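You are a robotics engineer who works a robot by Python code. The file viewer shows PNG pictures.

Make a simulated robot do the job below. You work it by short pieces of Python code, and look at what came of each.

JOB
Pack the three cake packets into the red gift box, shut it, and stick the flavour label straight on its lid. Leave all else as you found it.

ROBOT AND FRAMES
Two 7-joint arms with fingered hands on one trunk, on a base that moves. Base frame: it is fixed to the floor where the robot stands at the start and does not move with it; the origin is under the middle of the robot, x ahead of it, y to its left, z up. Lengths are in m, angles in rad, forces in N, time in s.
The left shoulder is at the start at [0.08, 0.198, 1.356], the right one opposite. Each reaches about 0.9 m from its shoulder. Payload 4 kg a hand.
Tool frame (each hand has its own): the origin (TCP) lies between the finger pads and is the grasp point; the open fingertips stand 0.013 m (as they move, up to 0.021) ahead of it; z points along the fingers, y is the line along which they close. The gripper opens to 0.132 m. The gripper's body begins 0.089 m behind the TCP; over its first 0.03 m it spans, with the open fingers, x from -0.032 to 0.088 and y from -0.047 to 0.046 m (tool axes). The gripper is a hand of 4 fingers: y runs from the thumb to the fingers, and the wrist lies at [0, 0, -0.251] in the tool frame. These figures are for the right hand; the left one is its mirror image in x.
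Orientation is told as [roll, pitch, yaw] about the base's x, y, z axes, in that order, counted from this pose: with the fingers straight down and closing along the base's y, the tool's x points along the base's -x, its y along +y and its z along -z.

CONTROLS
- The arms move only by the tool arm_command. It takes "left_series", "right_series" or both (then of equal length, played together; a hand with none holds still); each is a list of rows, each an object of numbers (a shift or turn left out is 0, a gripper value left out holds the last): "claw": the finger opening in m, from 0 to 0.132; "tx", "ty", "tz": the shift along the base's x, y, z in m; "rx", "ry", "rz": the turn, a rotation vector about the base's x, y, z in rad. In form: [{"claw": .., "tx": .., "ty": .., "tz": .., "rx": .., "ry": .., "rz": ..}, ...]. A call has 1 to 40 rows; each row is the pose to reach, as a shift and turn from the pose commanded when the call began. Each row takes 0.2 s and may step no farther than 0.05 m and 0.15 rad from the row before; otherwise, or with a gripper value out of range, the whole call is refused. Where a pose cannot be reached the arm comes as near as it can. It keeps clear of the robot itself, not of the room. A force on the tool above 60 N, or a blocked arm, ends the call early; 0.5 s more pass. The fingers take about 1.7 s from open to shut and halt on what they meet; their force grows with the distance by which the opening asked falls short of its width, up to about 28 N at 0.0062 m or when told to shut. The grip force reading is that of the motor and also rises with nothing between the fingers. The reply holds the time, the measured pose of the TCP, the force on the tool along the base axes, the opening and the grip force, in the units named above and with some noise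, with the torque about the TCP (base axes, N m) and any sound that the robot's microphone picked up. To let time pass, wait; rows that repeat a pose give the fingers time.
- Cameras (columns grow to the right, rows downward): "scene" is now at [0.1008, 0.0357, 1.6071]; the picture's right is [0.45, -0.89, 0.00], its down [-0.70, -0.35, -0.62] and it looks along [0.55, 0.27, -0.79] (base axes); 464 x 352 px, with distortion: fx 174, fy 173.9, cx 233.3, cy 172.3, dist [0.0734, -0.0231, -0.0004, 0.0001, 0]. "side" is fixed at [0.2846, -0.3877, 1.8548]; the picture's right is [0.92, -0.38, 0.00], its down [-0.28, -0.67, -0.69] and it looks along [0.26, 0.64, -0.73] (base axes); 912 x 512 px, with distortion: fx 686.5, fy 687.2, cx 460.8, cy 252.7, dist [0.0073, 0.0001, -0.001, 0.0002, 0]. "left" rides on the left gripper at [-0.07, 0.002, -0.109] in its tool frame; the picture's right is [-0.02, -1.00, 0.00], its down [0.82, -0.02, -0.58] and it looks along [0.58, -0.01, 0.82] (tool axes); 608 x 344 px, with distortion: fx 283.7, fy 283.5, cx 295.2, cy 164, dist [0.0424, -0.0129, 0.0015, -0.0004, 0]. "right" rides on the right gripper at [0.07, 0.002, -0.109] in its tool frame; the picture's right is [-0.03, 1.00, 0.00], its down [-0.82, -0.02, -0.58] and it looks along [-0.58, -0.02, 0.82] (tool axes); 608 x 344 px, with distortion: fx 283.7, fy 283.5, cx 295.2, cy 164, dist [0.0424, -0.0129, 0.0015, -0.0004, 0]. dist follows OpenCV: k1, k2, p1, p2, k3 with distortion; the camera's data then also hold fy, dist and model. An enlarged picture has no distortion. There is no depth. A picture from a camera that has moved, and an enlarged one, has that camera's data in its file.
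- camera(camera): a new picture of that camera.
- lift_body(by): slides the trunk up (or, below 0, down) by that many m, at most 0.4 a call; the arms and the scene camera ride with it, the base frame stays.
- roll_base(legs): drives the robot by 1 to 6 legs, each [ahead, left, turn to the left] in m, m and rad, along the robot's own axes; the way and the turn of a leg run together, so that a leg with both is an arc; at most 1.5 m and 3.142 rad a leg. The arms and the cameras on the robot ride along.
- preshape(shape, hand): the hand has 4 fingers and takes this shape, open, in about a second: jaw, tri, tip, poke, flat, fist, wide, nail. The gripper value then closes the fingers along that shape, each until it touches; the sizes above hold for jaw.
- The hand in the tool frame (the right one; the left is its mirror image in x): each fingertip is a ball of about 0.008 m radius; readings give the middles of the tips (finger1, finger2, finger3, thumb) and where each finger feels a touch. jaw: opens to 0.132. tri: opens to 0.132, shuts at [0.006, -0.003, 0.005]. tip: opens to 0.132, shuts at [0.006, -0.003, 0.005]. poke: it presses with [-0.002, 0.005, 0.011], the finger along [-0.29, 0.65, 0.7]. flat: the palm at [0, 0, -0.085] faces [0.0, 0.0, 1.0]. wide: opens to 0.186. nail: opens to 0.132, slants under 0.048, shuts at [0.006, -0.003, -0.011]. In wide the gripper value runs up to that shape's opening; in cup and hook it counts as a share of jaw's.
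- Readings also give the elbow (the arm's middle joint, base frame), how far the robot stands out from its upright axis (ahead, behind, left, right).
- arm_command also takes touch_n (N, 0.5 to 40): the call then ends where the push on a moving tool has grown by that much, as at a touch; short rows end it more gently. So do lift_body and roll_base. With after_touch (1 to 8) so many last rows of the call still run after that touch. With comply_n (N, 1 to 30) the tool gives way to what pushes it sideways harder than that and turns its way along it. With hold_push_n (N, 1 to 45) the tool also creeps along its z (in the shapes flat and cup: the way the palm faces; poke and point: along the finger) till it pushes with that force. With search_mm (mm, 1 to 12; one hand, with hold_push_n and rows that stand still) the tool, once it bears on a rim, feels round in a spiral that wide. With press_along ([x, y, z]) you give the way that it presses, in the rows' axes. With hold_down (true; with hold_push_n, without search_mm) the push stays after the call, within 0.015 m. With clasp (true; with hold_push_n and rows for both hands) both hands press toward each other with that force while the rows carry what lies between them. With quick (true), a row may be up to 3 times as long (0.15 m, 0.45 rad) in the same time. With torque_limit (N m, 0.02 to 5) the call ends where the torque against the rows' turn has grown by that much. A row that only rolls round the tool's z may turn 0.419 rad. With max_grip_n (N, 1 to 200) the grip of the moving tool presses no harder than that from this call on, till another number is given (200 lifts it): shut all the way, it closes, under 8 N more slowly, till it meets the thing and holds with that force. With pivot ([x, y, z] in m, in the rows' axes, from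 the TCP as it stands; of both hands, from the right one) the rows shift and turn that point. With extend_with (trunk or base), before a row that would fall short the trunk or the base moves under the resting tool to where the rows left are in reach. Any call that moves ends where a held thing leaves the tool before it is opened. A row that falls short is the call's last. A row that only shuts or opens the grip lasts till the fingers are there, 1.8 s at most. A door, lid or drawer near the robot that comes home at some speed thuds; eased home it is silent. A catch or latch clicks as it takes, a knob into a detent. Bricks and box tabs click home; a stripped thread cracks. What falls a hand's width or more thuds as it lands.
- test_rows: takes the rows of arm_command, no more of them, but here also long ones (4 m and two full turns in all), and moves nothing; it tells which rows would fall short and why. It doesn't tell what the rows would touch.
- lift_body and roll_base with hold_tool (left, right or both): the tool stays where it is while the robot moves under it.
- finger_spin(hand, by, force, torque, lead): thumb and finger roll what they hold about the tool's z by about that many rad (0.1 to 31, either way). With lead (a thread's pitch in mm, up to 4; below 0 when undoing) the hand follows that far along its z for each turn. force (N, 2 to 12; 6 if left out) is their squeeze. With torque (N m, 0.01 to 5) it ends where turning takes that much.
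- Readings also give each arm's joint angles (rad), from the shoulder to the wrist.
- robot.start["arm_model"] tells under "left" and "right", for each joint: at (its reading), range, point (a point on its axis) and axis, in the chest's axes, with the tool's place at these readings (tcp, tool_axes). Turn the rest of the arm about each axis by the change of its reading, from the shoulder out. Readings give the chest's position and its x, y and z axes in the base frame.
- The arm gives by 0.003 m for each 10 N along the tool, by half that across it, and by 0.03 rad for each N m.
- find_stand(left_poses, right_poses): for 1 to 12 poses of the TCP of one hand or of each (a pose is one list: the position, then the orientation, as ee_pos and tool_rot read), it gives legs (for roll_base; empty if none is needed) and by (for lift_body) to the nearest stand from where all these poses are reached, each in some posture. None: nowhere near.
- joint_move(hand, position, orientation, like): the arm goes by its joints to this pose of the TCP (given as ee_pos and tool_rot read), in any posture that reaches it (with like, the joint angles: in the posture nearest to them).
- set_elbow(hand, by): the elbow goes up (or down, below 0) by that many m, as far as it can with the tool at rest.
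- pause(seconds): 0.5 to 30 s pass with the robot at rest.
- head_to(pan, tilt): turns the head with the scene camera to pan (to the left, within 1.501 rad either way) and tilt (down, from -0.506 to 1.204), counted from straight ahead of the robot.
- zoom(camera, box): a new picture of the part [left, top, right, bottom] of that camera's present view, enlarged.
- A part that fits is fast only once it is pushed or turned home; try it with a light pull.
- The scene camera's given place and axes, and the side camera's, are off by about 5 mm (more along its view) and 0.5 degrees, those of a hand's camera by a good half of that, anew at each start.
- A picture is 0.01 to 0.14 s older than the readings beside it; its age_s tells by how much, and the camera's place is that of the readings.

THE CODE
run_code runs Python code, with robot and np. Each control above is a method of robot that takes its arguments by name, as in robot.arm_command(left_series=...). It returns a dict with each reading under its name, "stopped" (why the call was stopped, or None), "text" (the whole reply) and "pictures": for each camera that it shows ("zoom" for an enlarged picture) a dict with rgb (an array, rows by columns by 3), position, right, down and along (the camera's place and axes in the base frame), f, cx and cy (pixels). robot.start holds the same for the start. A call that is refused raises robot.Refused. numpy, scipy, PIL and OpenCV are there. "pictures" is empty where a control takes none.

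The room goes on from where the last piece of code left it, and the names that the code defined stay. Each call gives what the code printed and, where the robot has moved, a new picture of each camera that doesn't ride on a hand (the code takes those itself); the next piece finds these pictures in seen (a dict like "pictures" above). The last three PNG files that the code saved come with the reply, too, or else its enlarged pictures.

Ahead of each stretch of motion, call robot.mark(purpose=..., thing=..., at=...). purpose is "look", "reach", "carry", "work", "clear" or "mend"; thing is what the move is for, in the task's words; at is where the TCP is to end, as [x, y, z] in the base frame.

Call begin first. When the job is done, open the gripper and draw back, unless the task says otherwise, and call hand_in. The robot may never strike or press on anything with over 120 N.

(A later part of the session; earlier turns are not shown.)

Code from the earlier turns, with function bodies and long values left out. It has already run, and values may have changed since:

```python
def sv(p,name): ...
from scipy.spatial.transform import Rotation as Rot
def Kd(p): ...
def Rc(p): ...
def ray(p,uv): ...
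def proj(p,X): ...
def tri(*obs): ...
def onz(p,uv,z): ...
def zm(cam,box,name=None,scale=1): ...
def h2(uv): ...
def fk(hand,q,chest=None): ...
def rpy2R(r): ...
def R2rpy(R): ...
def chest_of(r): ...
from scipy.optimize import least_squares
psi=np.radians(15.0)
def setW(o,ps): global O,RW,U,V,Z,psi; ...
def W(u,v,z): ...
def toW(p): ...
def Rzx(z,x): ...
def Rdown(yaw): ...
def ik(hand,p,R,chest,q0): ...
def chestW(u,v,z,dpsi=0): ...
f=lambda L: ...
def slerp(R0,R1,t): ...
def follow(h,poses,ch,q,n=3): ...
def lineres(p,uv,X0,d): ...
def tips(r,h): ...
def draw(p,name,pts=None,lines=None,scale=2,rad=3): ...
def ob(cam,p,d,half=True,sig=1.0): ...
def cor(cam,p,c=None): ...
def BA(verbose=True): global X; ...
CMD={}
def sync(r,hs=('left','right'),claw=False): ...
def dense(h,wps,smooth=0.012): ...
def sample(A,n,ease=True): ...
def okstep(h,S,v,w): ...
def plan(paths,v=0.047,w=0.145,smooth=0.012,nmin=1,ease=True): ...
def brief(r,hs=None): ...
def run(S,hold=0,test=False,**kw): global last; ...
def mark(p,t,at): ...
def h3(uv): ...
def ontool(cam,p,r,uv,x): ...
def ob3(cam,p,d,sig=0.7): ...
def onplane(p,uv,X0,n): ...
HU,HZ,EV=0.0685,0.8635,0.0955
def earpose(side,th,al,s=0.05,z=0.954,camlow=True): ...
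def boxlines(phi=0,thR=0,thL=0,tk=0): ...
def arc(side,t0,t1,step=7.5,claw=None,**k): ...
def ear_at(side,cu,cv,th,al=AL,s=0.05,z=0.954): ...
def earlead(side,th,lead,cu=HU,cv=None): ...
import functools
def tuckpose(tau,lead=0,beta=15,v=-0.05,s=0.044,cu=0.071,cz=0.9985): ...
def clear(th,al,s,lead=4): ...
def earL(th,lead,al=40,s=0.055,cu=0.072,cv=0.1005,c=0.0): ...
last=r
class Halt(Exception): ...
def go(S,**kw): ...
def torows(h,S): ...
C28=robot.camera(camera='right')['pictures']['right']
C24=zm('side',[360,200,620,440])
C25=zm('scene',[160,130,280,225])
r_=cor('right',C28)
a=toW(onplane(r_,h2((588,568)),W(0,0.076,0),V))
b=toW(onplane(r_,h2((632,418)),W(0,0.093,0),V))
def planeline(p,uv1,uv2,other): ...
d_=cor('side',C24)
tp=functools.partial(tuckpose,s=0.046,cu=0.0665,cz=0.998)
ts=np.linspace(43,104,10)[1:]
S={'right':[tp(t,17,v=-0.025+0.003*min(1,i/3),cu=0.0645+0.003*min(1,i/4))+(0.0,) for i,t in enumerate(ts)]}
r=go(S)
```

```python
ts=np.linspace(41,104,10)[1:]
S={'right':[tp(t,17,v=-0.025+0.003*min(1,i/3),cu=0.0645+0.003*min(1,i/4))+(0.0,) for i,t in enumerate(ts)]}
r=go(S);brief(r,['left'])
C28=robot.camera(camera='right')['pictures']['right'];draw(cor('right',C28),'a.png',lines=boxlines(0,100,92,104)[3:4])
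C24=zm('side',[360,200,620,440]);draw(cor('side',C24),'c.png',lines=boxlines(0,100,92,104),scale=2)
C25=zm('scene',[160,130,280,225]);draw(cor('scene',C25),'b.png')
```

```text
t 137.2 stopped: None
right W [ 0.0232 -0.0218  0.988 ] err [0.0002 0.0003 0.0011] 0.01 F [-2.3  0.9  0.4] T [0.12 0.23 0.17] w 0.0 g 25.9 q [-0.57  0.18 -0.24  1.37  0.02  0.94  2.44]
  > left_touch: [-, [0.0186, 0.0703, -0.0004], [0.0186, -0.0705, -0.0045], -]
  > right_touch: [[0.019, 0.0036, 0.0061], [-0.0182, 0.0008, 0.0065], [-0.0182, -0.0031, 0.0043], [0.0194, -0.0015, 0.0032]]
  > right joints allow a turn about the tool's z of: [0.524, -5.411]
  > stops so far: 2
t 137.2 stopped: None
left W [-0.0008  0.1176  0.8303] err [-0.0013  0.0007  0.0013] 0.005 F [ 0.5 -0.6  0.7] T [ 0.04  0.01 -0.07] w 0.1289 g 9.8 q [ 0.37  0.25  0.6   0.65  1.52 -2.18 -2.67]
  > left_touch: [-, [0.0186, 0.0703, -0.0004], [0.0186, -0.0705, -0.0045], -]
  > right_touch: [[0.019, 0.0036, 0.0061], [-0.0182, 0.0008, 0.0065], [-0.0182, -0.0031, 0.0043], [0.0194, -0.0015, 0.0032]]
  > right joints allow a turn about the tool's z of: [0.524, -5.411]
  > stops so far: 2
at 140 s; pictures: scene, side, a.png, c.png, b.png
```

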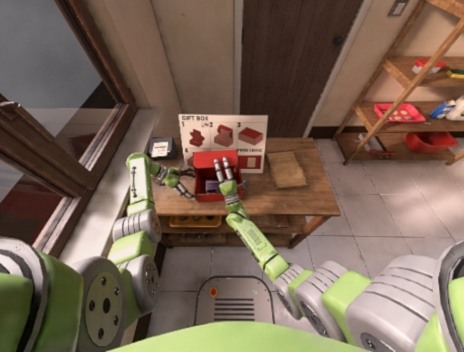

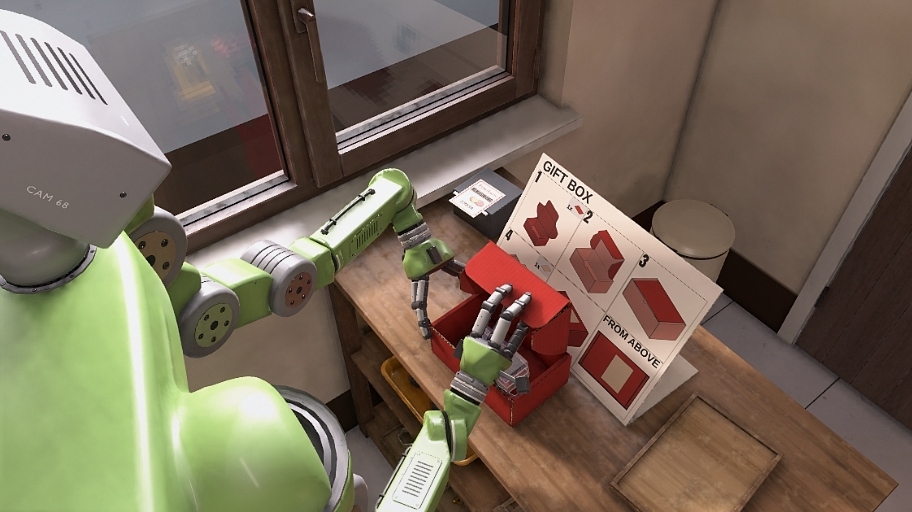

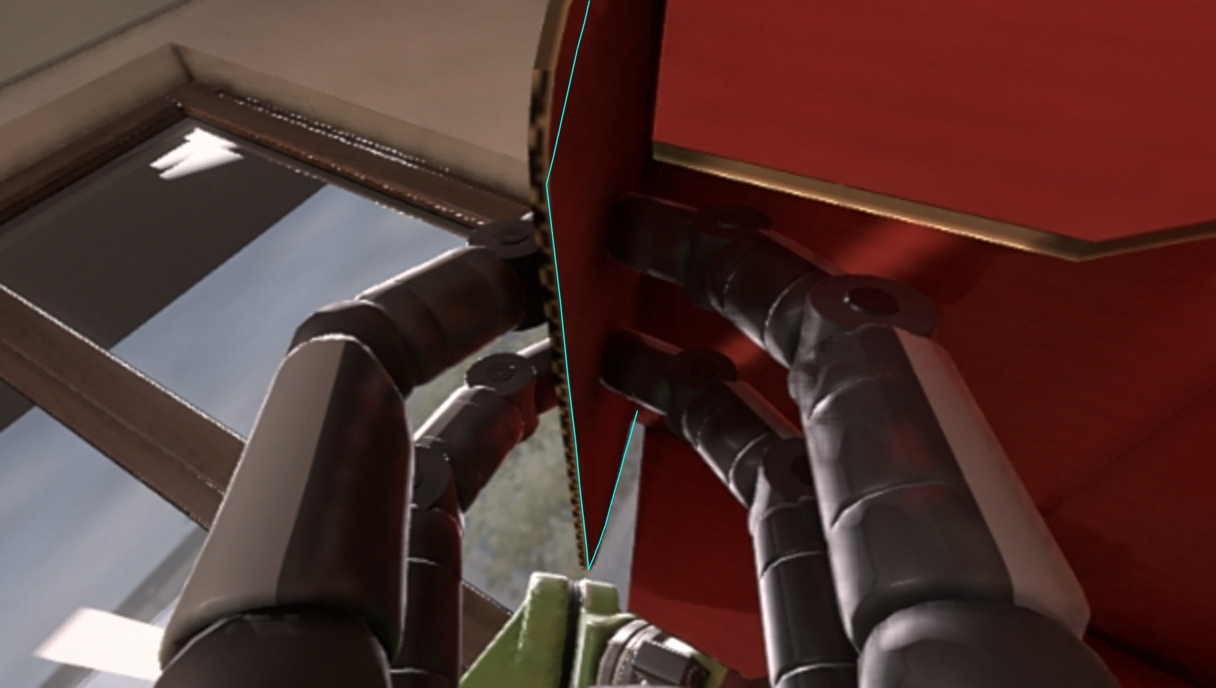

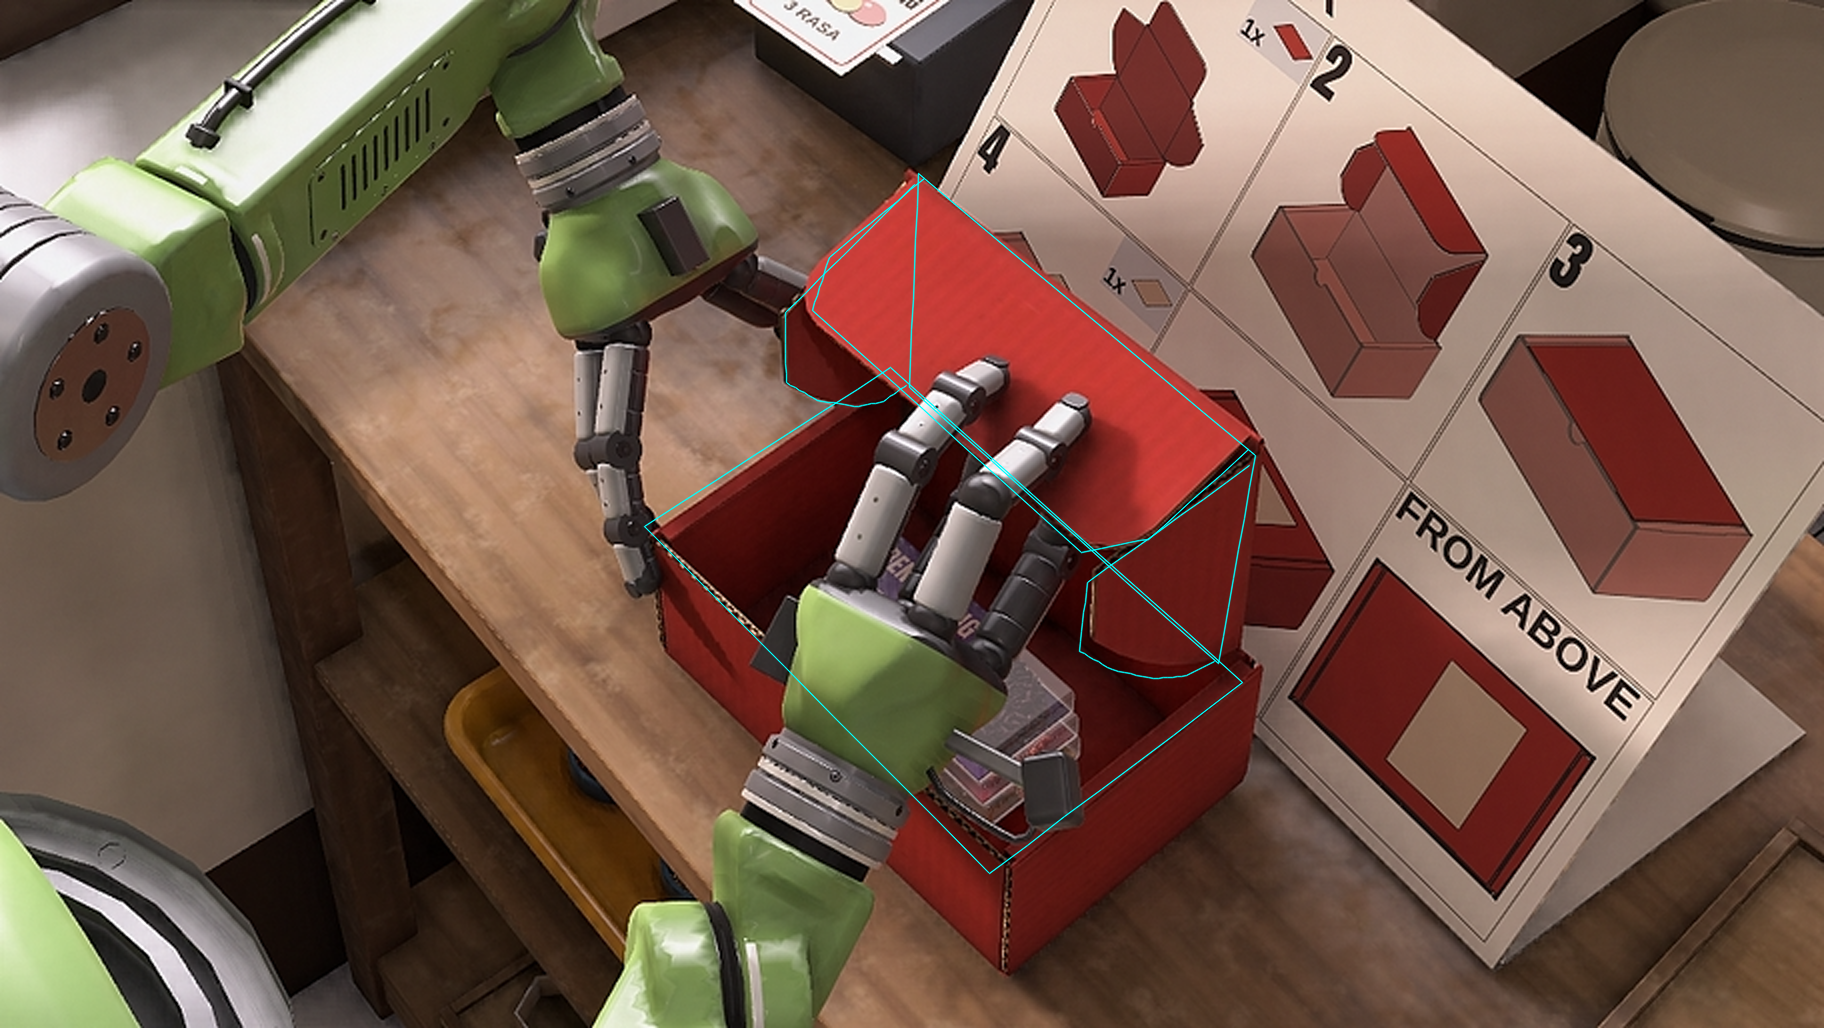

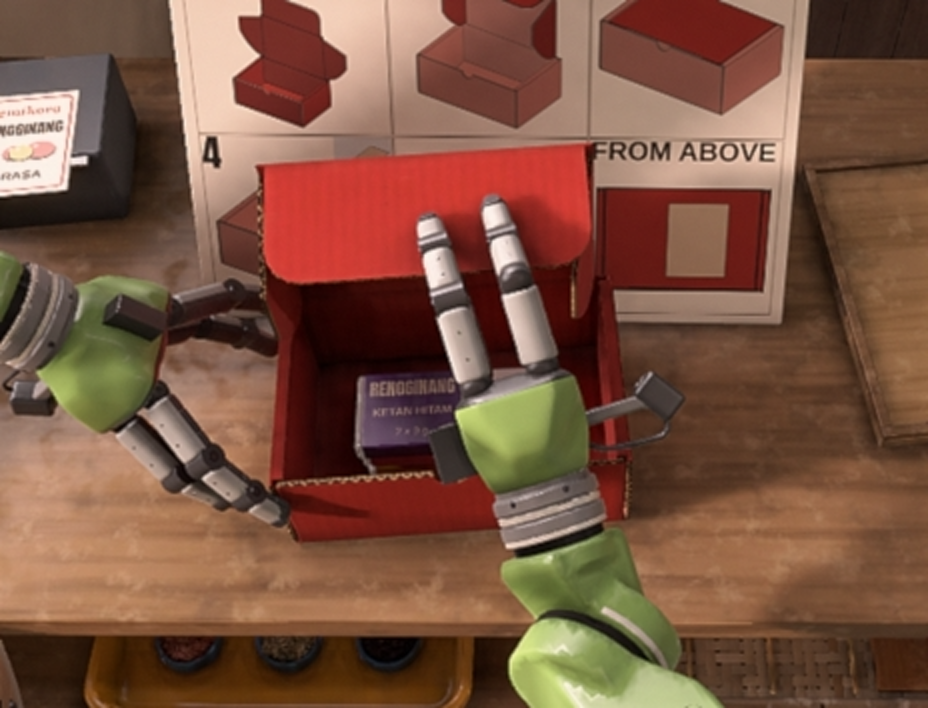

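```python
D=0.053
def lidf(phi):
    ph=np.radians(phi);a=np.cos(ph)*Z-np.sin(ph)*U;n=-np.sin(ph)*Z-np.cos(ph)*U;return W(HU,0,HZ)+0.135*a,a,n
def vpose(B2,chi,beta=0,D=D):
    c=np.radians(chi);yf=-np.cos(c)*U-np.sin(c)*Z;zt=np.sin(c)*U-np.cos(c)*Z;b=np.radians(beta);zt=np.cos(b)*zt+np.sin(b)*V
    return B2-yf*D/2-0.005*zt,Rzx(zt,-V),D-0.016
def B2f(phi,tau,d2=0.035,off=0.0095,v=0):
    C,a,n=lidf(phi);t=np.radians(tau);return C+d2*(a*np.cos(t)+n*np.sin(t))+off*(a*np.sin(t)-n*np.cos(t))+v*V
mark('clear','tuck flap of the gift box',tp(66,0,v=-0.022,s=0.095)[0])
S1=[tp(t,l,v=-0.022,cu=0.0675)+(c,) for t,l,c in [(100,14,0),(95,11,0),(90,8,0),(85,5,0.006),(79,3,0.014),(73,1,0.024),(68,0,0.034)]]
keep=list(CMD['right']);CMD['right']=list(S1[-1])
wp=[tp(64,0,v=-0.022,cu=0.0675,s=0.097)+(0.037,),vpose(B2f(0,63,0.098,0.02,-0.015),35,8),vpose(B2f(0,63,0.06,0.022,-0.008),8,2),vpose(B2f(0,63,0.038,0.016,-0.005),-3)]
S2=plan({'right':wp},smooth=0.008)['right'];CMD['right']=keep
S={'right':S1+S2}
for p,R,c in S2:
    b=toW(p+0.005*R[:,2]+R[:,1]*(c/2+0.008))-np.array([0.0675,0,0.998]);t=np.radians(63);print(np.round([-b[0]*np.sin(t)+b[2]*np.cos(t),b[0]*np.cos(t)+b[2]*np.sin(t)],3),end=' ')
run(S,test=True)
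```

```text
[ 0.062 -0.028] [ 0.092 -0.023] [ 0.094 -0.01 ] [0.095 0.003] [0.097 0.017] [0.089 0.021] [0.078 0.021] [0.067 0.022] [0.053 0.021] [0.043 0.018] [0.037 0.017] 18 rows; every row is in reach
right fingertips at the last pose, as now bent (base frame): [[0.681, 0.252, 1.03], [0.672, 0.287, 1.03], [0.684, 0.291, 1.029], [0.694, 0.255, 1.03]]
at 140 s; pictures: scene, side
```

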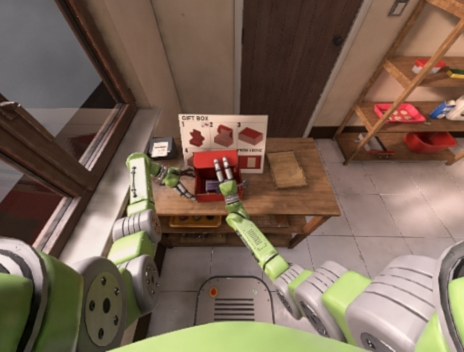

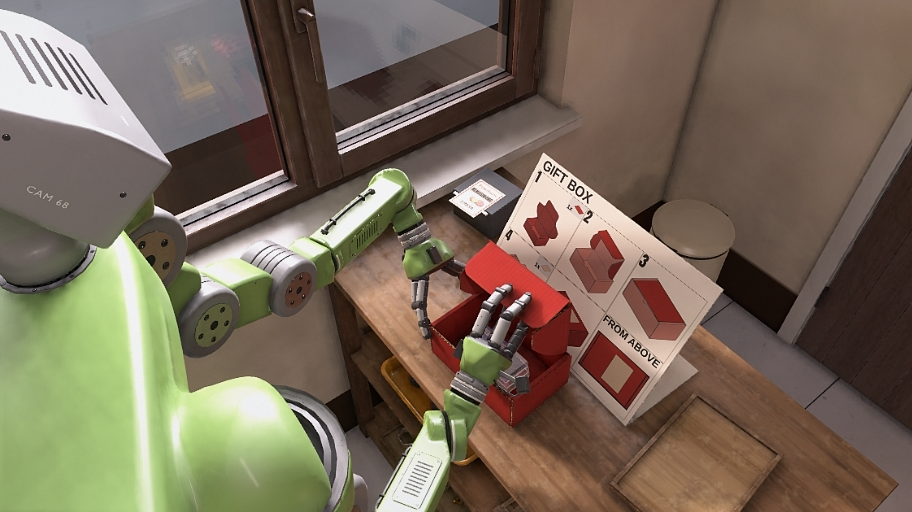

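```python
r=go({'right':S1})
mark('reach','lid of the gift box',S2[-1][0])
r=go({'right':S2});brief(r,['left'])
C28=robot.camera(camera='right')['pictures']['right'];draw(cor('right',C28),'a.png',lines=boxlines(0,100,92,63))
C24=zm('side',[360,200,620,440]);draw(cor('side',C24),'c.png',lines=boxlines(0,100,92,63),scale=2)
C25=zm('scene',[160,130,280,225]);draw(cor('scene',C25),'b.png')
```

```text
t 144.3 stopped: None
right W [ 0.0246 -0.0218  1.0173] err [-0.0003  0.0001  0.0021] 0.007 F [-0.2  0.5  0.2] T [-0.02  0.01 -0.01] w 0.0336 g 0.1 q [-0.59 -0.16  0.35  1.85  2.54  1.03  0.13]
  > left_touch: [-, [0.0183, 0.0699, -0.0008], [0.0197, -0.0717, -0.0039], -]
  > right joints allow a turn about the tool's z of: [2.793, -3.316]
  > stops so far: 2
t 147.4 stopped: None
right W [ 0.069  -0.0047  1.0339] err [0.0003 0.0004 0.0003] 0.005 F [-0.1 -0.3 -1.3] T [ 0.03 -0.02 -0.01] w 0.0374 g 0.0 q [-0.46  1.01  0.33  0.53  2.21  2.47 -0.52]
  > left_touch: [-, [0.0198, 0.0701, 0.0014], [0.019, -0.0708, -0.003], -]
  > right joints allow a turn about the tool's z of: [3.665, -2.618]
  > stops so far: 2
t 147.4 stopped: None
left W [-0.0008  0.1179  0.8298] err [-0.0014  0.0009  0.0008] 0.005 F [-0.7  0.5  0.1] T [-0.01  0.13  0.03] w 0.1289 g 9.9 q [ 0.37  0.29  0.48  0.73  1.52 -2.19 -2.66]
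  > left_touch: [-, [0.0198, 0.0701, 0.0014], [0.019, -0.0708, -0.003], -]
  > right joints allow a turn about the tool's z of: [3.665, -2.618]
  > stops so far: 2
at 150 s; pictures: scene, side, a.png, c.png, b.png
```

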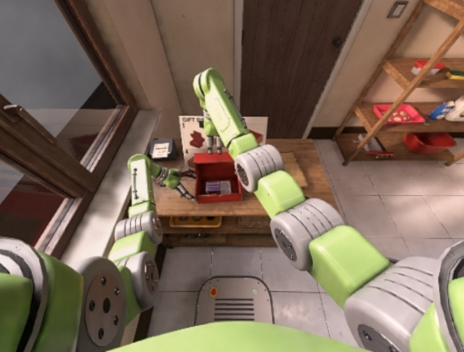

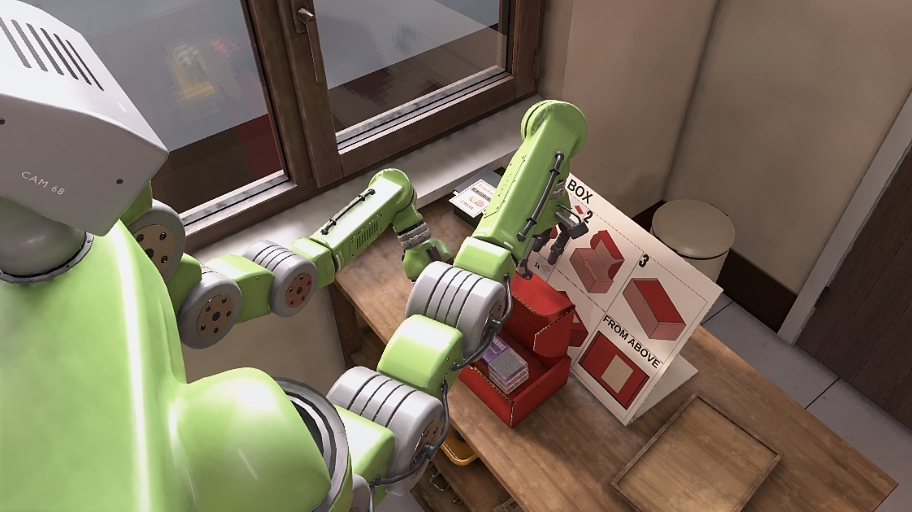

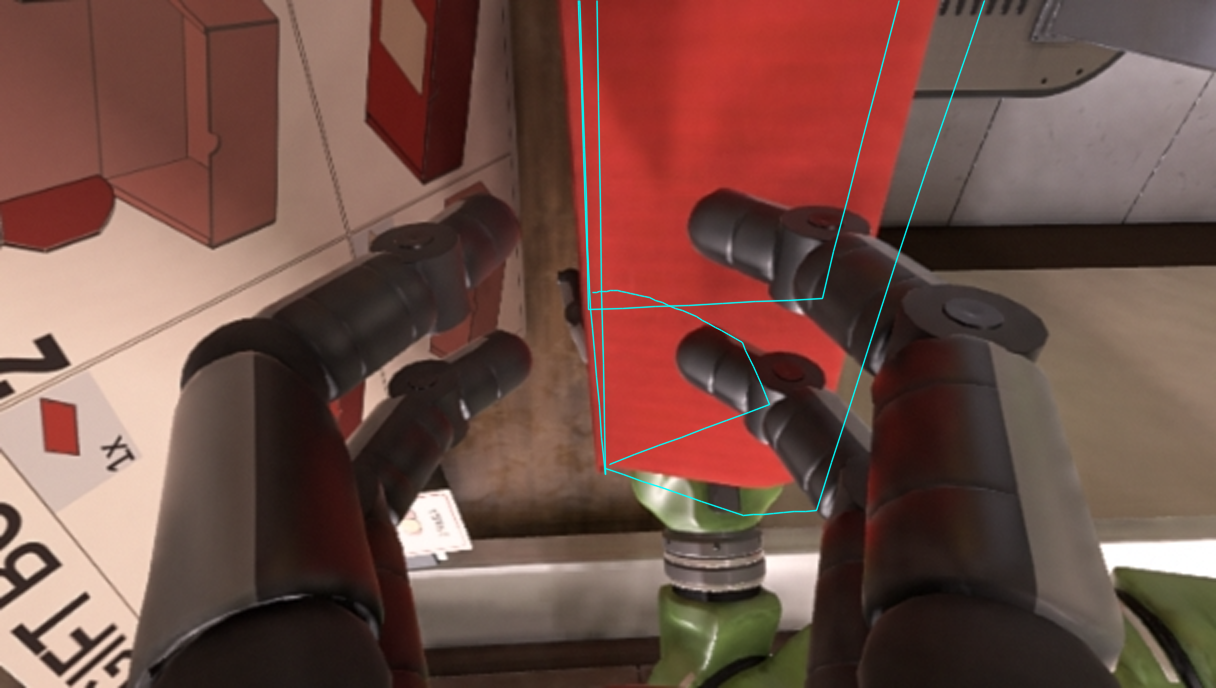

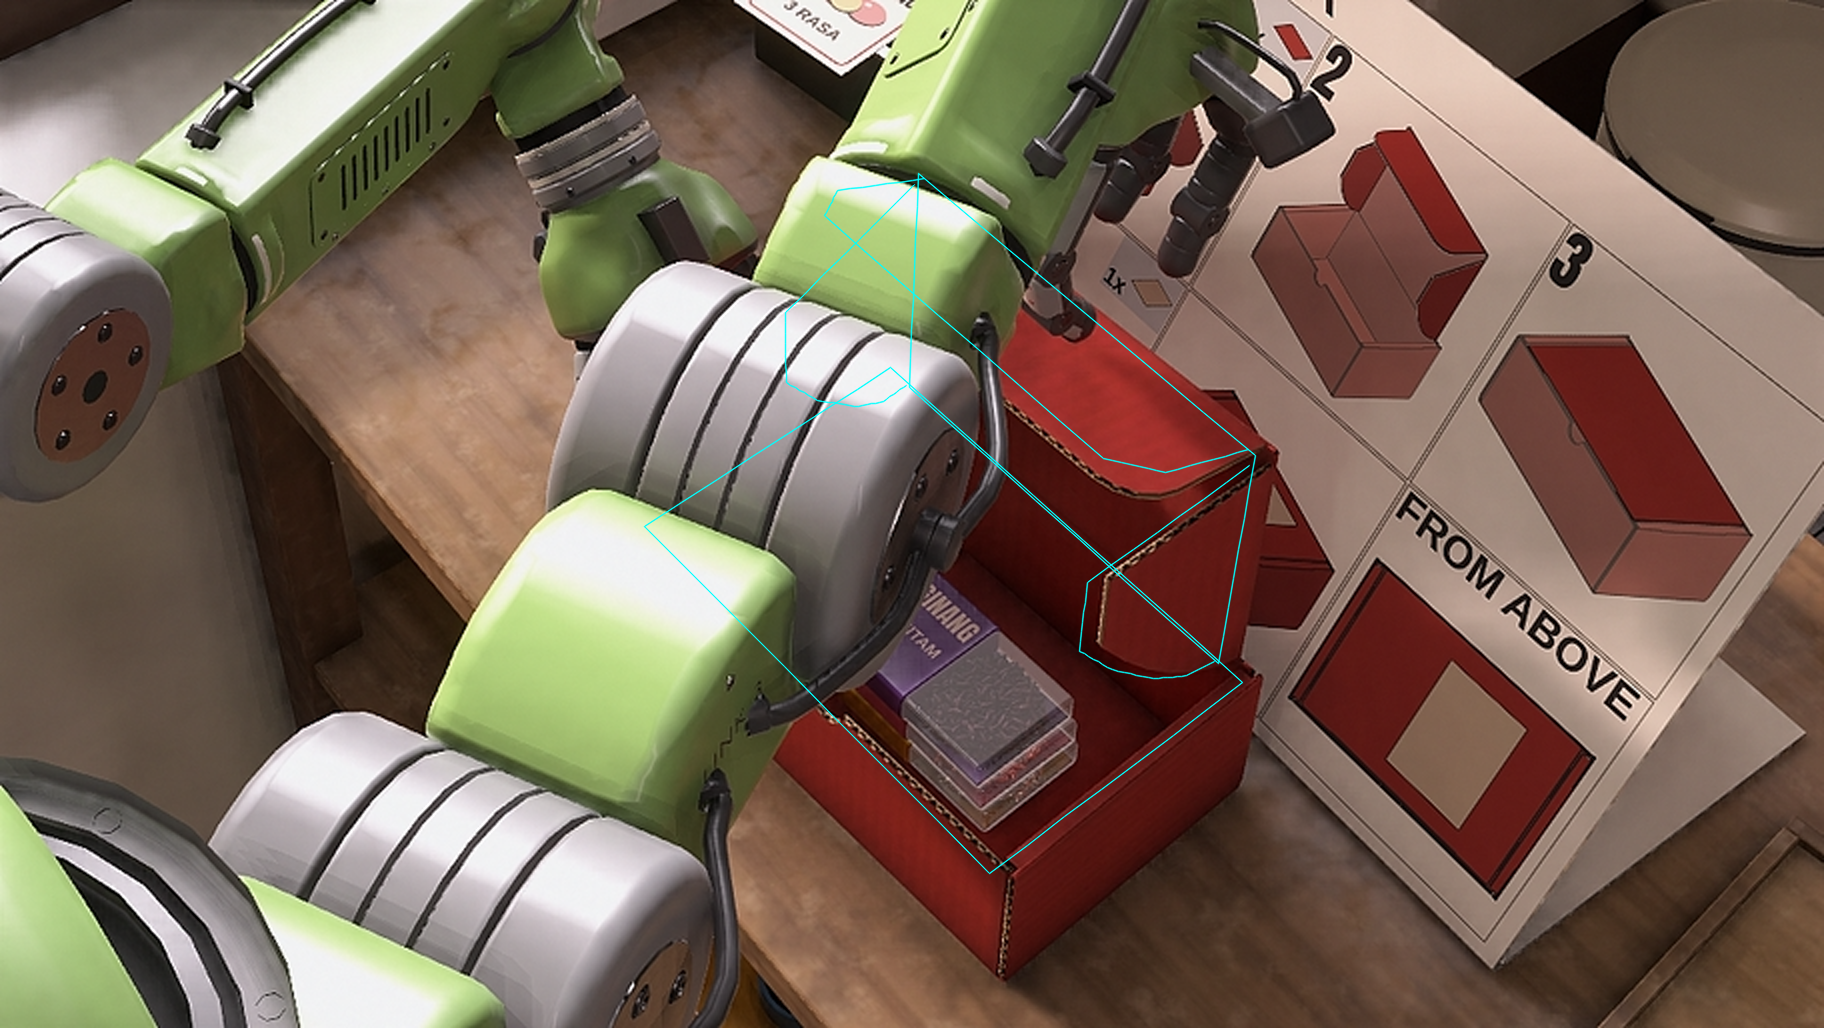

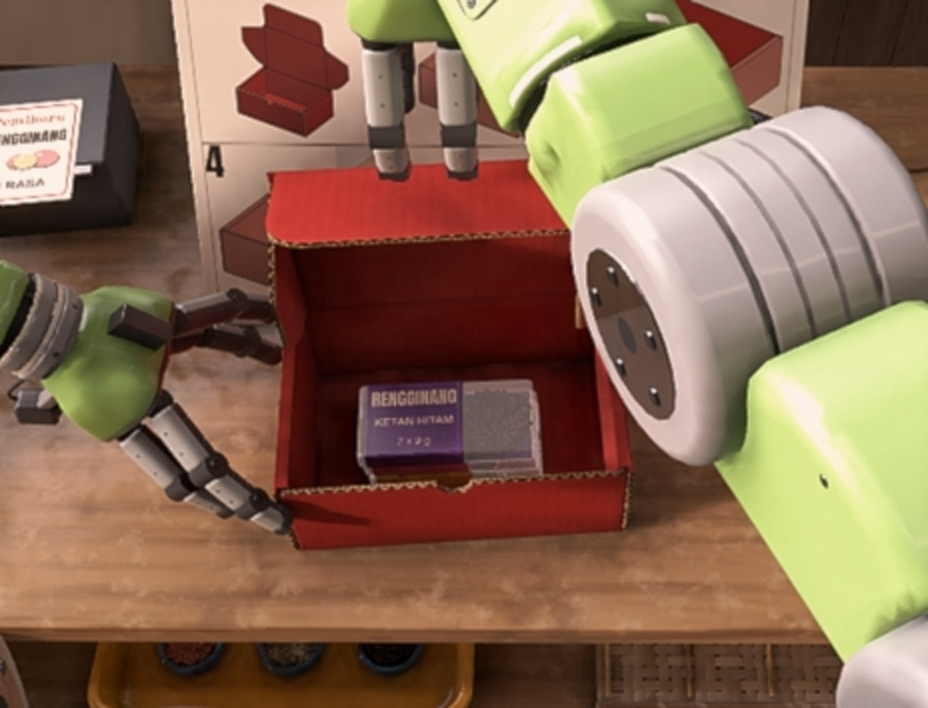

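```python
BP=dict(FLtop=(-.069,.1087,.8645),FRtop=(-.069,-.1087,.8645),BLtop=(.069,.1087,.8645),BRtop=(.069,-.1087,.8645),FLbot=(-.069,.108,.782),FRbot=(-.069,-.108,.782),BRbot=(.069,-.108,.782),BLbot=(.069,.108,.782))
def fitbox(obs,full=False):
    def f(x):
        R=Rot.from_rotvec([x[4],x[5],x[2]] if full else [0,0,x[2]]).as_matrix();res=[]
        for p,n,uv in obs:
            b=R@(np.array(BP[n])-[0,0,.782])+[x[0],x[1],.782+(x[3] if full else 0)];o,v=ray(p,h2(uv));Pw=W(*b)
            res+=list(np.cross(Pw-o,v)*1000)
        return np.array(res)
    s=least_squares(f,np.zeros(6 if full else 3));print('fit',s.x[:2],np.degrees(s.x[2]).round(2),s.x[3:4],np.degrees(s.x[4:]).round(2),'res',np.linalg.norm(s.fun.reshape(-1,3),axis=1).round(1));return s.x
s_,d_=cor('scene',C25),cor('side',C24)
obs=[(s_,'FLtop',(276,492)),(s_,'FLbot',(297,549)),(s_,'FRtop',(634,470)),(s_,'FRbot',(626,529)),(d_,'FRtop',(1012,866)),(d_,'FRbot',(1003,977)),(d_,'BRtop',(1261,677)),(d_,'BRbot',(1243,782))]
fitbox(obs);fitbox(obs,True)
C29=robot.camera(camera='left')['pictures']['left'];draw(cor('left',C29),'a.png')
print(toW(tips(last,'left')))
```

```text
fit [ 0.0048 -0.0043] 1.83 [] [] res [1.1 1.5 2.  0.9 3.  0.8 1.  2.8]
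fit [ 0.0035 -0.0057] 1.51 [0.0039] [-0.39 -0.48] res [1.1 2.1 1.1 0.5 2.1 0.3 1.9 2.1]
[[-0.0509  0.1239  0.8102]
 [-0.0773  0.1025  0.8403]
 [ 0.0767  0.103   0.8403]
 [ 0.0651  0.1252  0.8113]]
at 152 s; pictures: a.png
```

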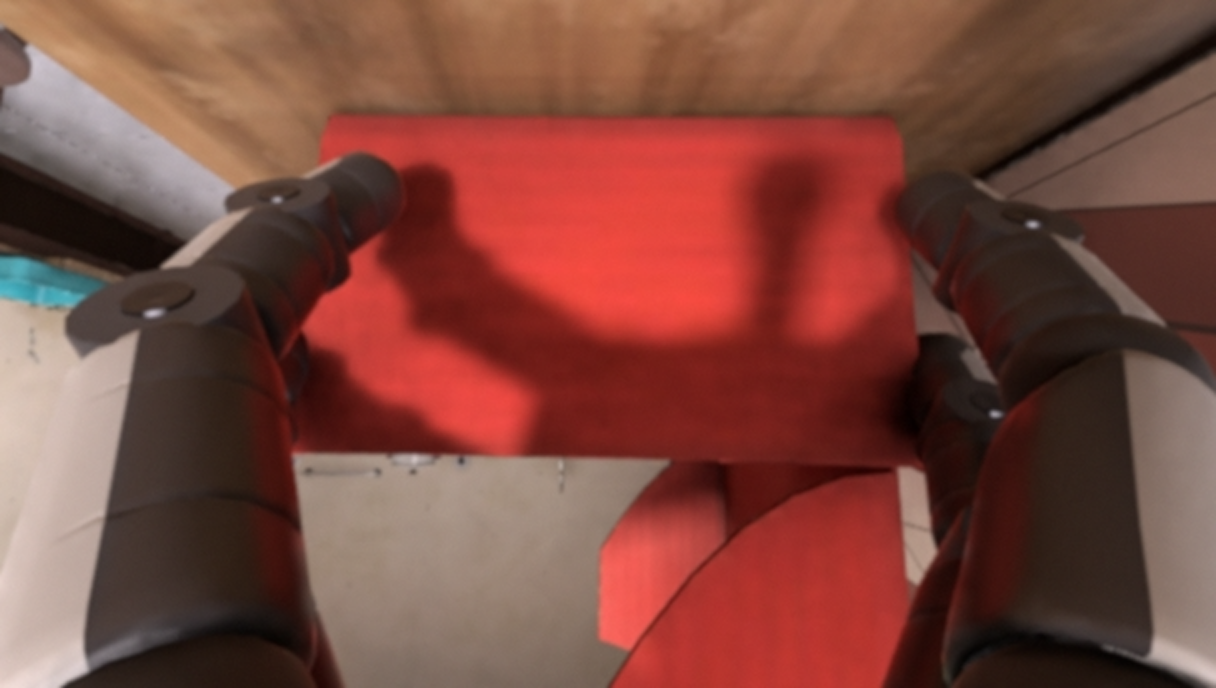

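```python
setW(W(0.0045,-0.0045,0),psi+np.radians(1.7))
sync(last,['left']);pl,Rl,_=CMD['left'];print(toW(pl))
Rh=earpose('left',0,45)[1];hold=W(0.0,0.1125,0.829)
mark('mend','red gift box',hold)
r=go({'left':[(pl,Rl,0.152),(pl,Rl,0.152),((pl+hold)/2,Rh,0.152),(hold,Rh,0.152),(hold,Rh,0.125)]},max_grip_n=10)
print(toW(tips(r,'left')))
C25=zm('scene',[160,130,280,225]);draw(cor('scene',C25),'b.png',lines=boxlines(0,100,92,78))
C29=robot.camera(camera='left')['pictures']['left'];draw(cor('left',C29),'a.png')
C28=robot.camera(camera='right')['pictures']['right'];draw(cor('right',C28),'c.png',lines=boxlines(0,100,92,78))
```

```text
[-0.0017  0.1225  0.8298]
t 155.8 stopped: None
left W [0.0011 0.1118 0.8299] err [ 0.0013 -0.0003  0.0009] 0.004 F [0.3 1.7 1.3] T [-0.04  0.04 -0.04] w 0.1285 g 10.1 q [ 0.35  0.26  0.5   0.76  1.5  -2.15 -2.64]
  > left_touch: [-, [0.0191, 0.072, -0.0102], [0.0193, -0.0694, -0.0099], -]
  > left joints allow a turn about the tool's z of: [0.349, -5.934]
  > stops so far: 2
[[-0.0489  0.1182  0.8103]
 [-0.0778  0.0982  0.841 ]
 [ 0.0771  0.097   0.8401]
 [ 0.07    0.1198  0.8126]]
at 156 s; pictures: scene, side, b.png, a.png, c.png
```

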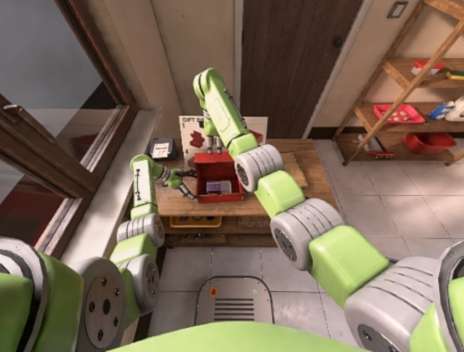

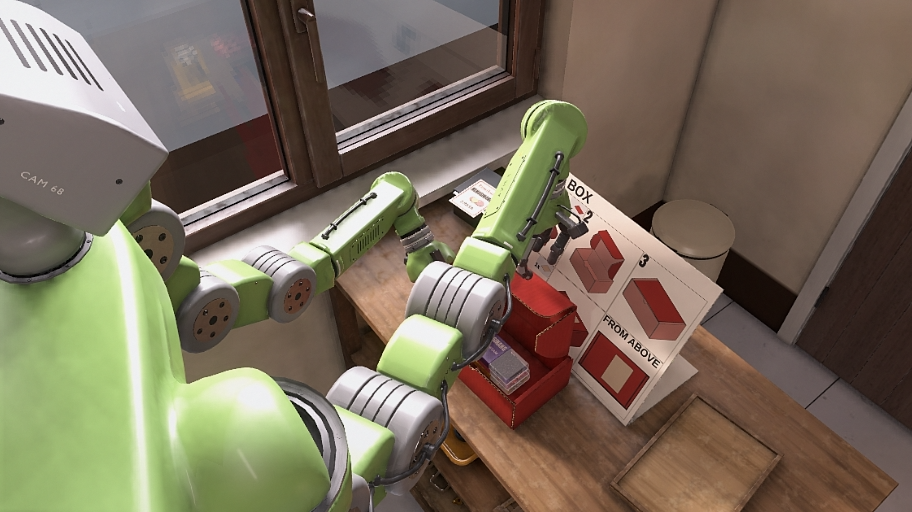

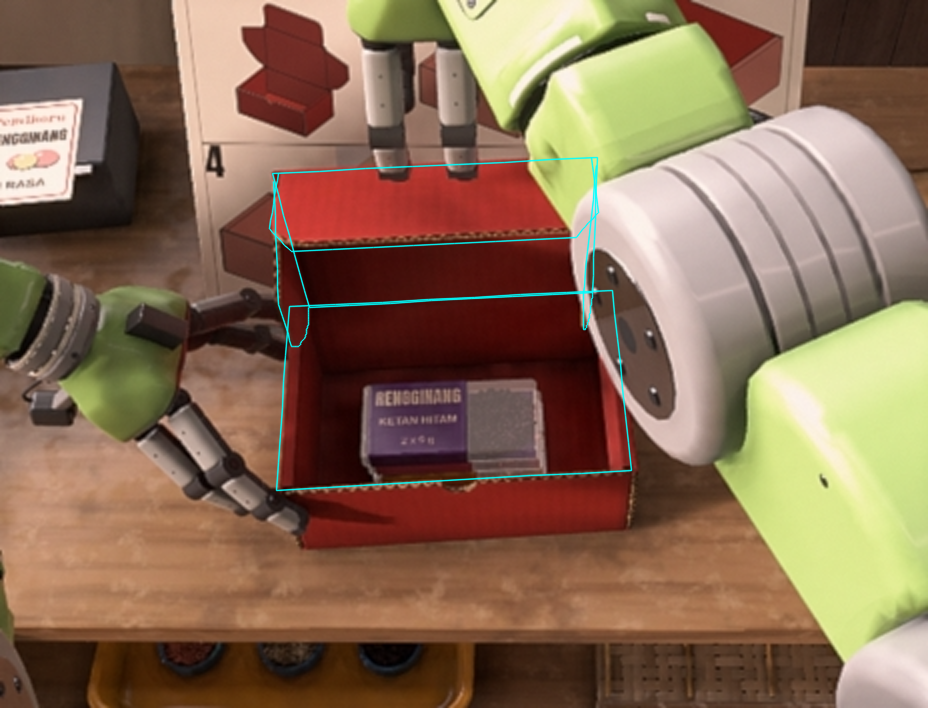

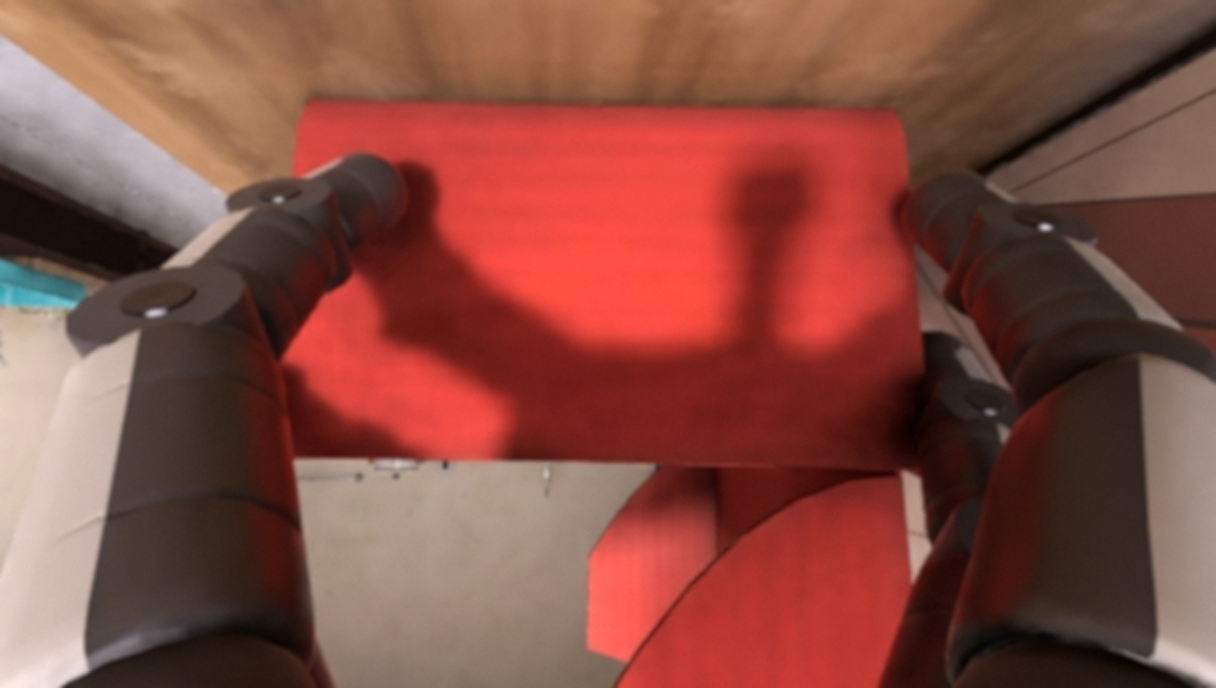

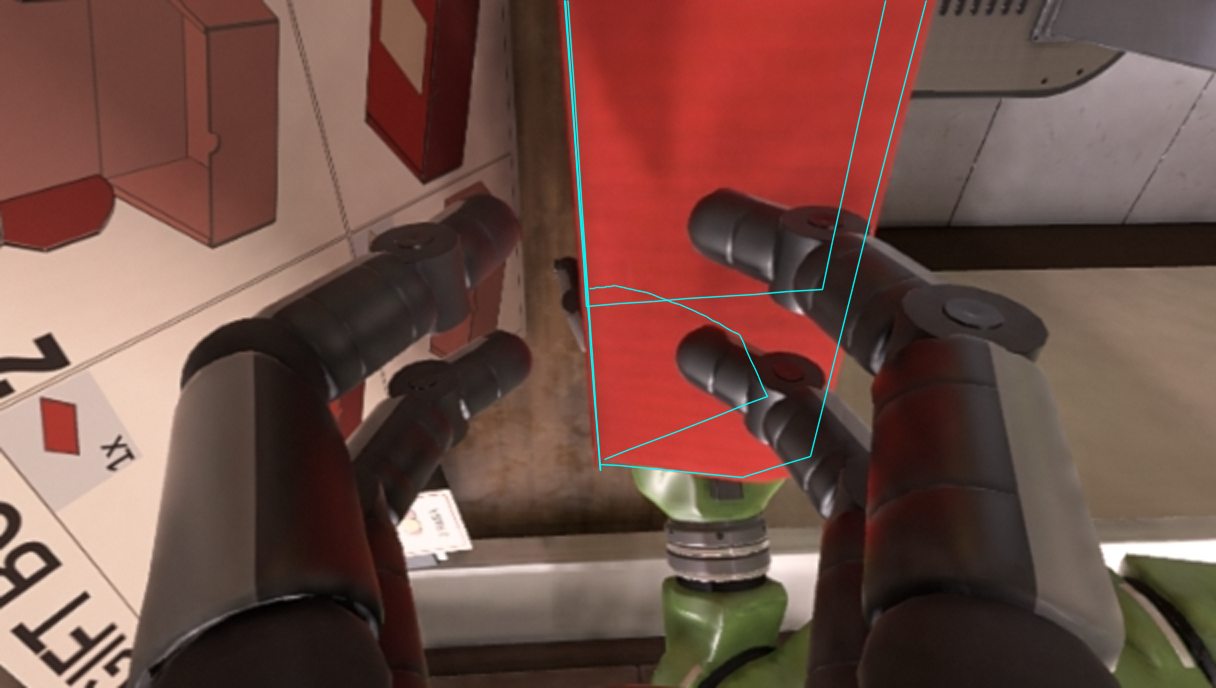

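```python
sync(last,['right']);CMD['right'][2]=0.037
def VP(phi,tau,d2=0.035,chi=None): return vpose(B2f(phi,tau,d2,v=-0.002),max(-5,phi-31) if chi is None else chi)
mark('work','lid of the gift box',W(-0.06,0,0.879))
S={'right':[VP(0,80,0.036,-4),VP(1,92)]+[VP(p,t) for p,t in [(5,95),(10,95),(16,95),(22,95),(28,96),(34,98)]]}
r=go(S);brief(r,['left'])
C25=zm('scene',[160,130,280,225]);draw(cor('scene',C25),'b.png',lines=boxlines(34,100,92,98))
C29=robot.camera(camera='left')['pictures']['left'];draw(cor('left',C29),'a.png')
C24=zm('side',[400,230,620,440]);draw(cor('side',C24),'c.png',lines=boxlines(34,100,92,98),scale=2)
```

```text
t 157.9 stopped: None
right W [-0.0144 -0.0017  0.9663] err [-0.0013 -0.0001  0.0009] 0.005 F [ 0.2 -0.1  2.4] T [ 0.02  0.   -0.04] w 0.0384 g 0.0 q [-0.55  0.4   0.7   0.9   2.08  2.56 -0.57]
  > left_touch: [-, [0.0189, 0.0718, -0.0092], [0.0189, -0.0697, -0.0121], -]
  > right_touch: [[0.0172, 0.0267, 0.0145], [-0.0207, 0.0272, 0.0139], [-0.0181, -0.0217, 0.0083], [0.0185, -0.0211, 0.0088]]
  > right joints allow a turn about the tool's z of: [3.84, -2.793]
  > stops so far: 2
t 157.9 stopped: None
left W [0.0006 0.1115 0.8294] err [ 0.0009 -0.0008  0.0004] 0.006 F [-1.7  1.1 -1.1] T [ 0.02  0.   -0.07] w 0.1295 g 0.1 q [ 0.35  0.26  0.49  0.76  1.5  -2.15 -2.65]
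  > left_touch: [-, [0.0189, 0.0718, -0.0092], [0.0189, -0.0697, -0.0121], -]
  > right_touch: [[0.0172, 0.0267, 0.0145], [-0.0207, 0.0272, 0.0139], [-0.0181, -0.0217, 0.0083], [0.0185, -0.0211, 0.0088]]
  > right joints allow a turn about the tool's z of: [3.84, -2.793]
  > stops so far: 2
at 158 s; pictures: scene, side, b.png, a.png, c.png
```

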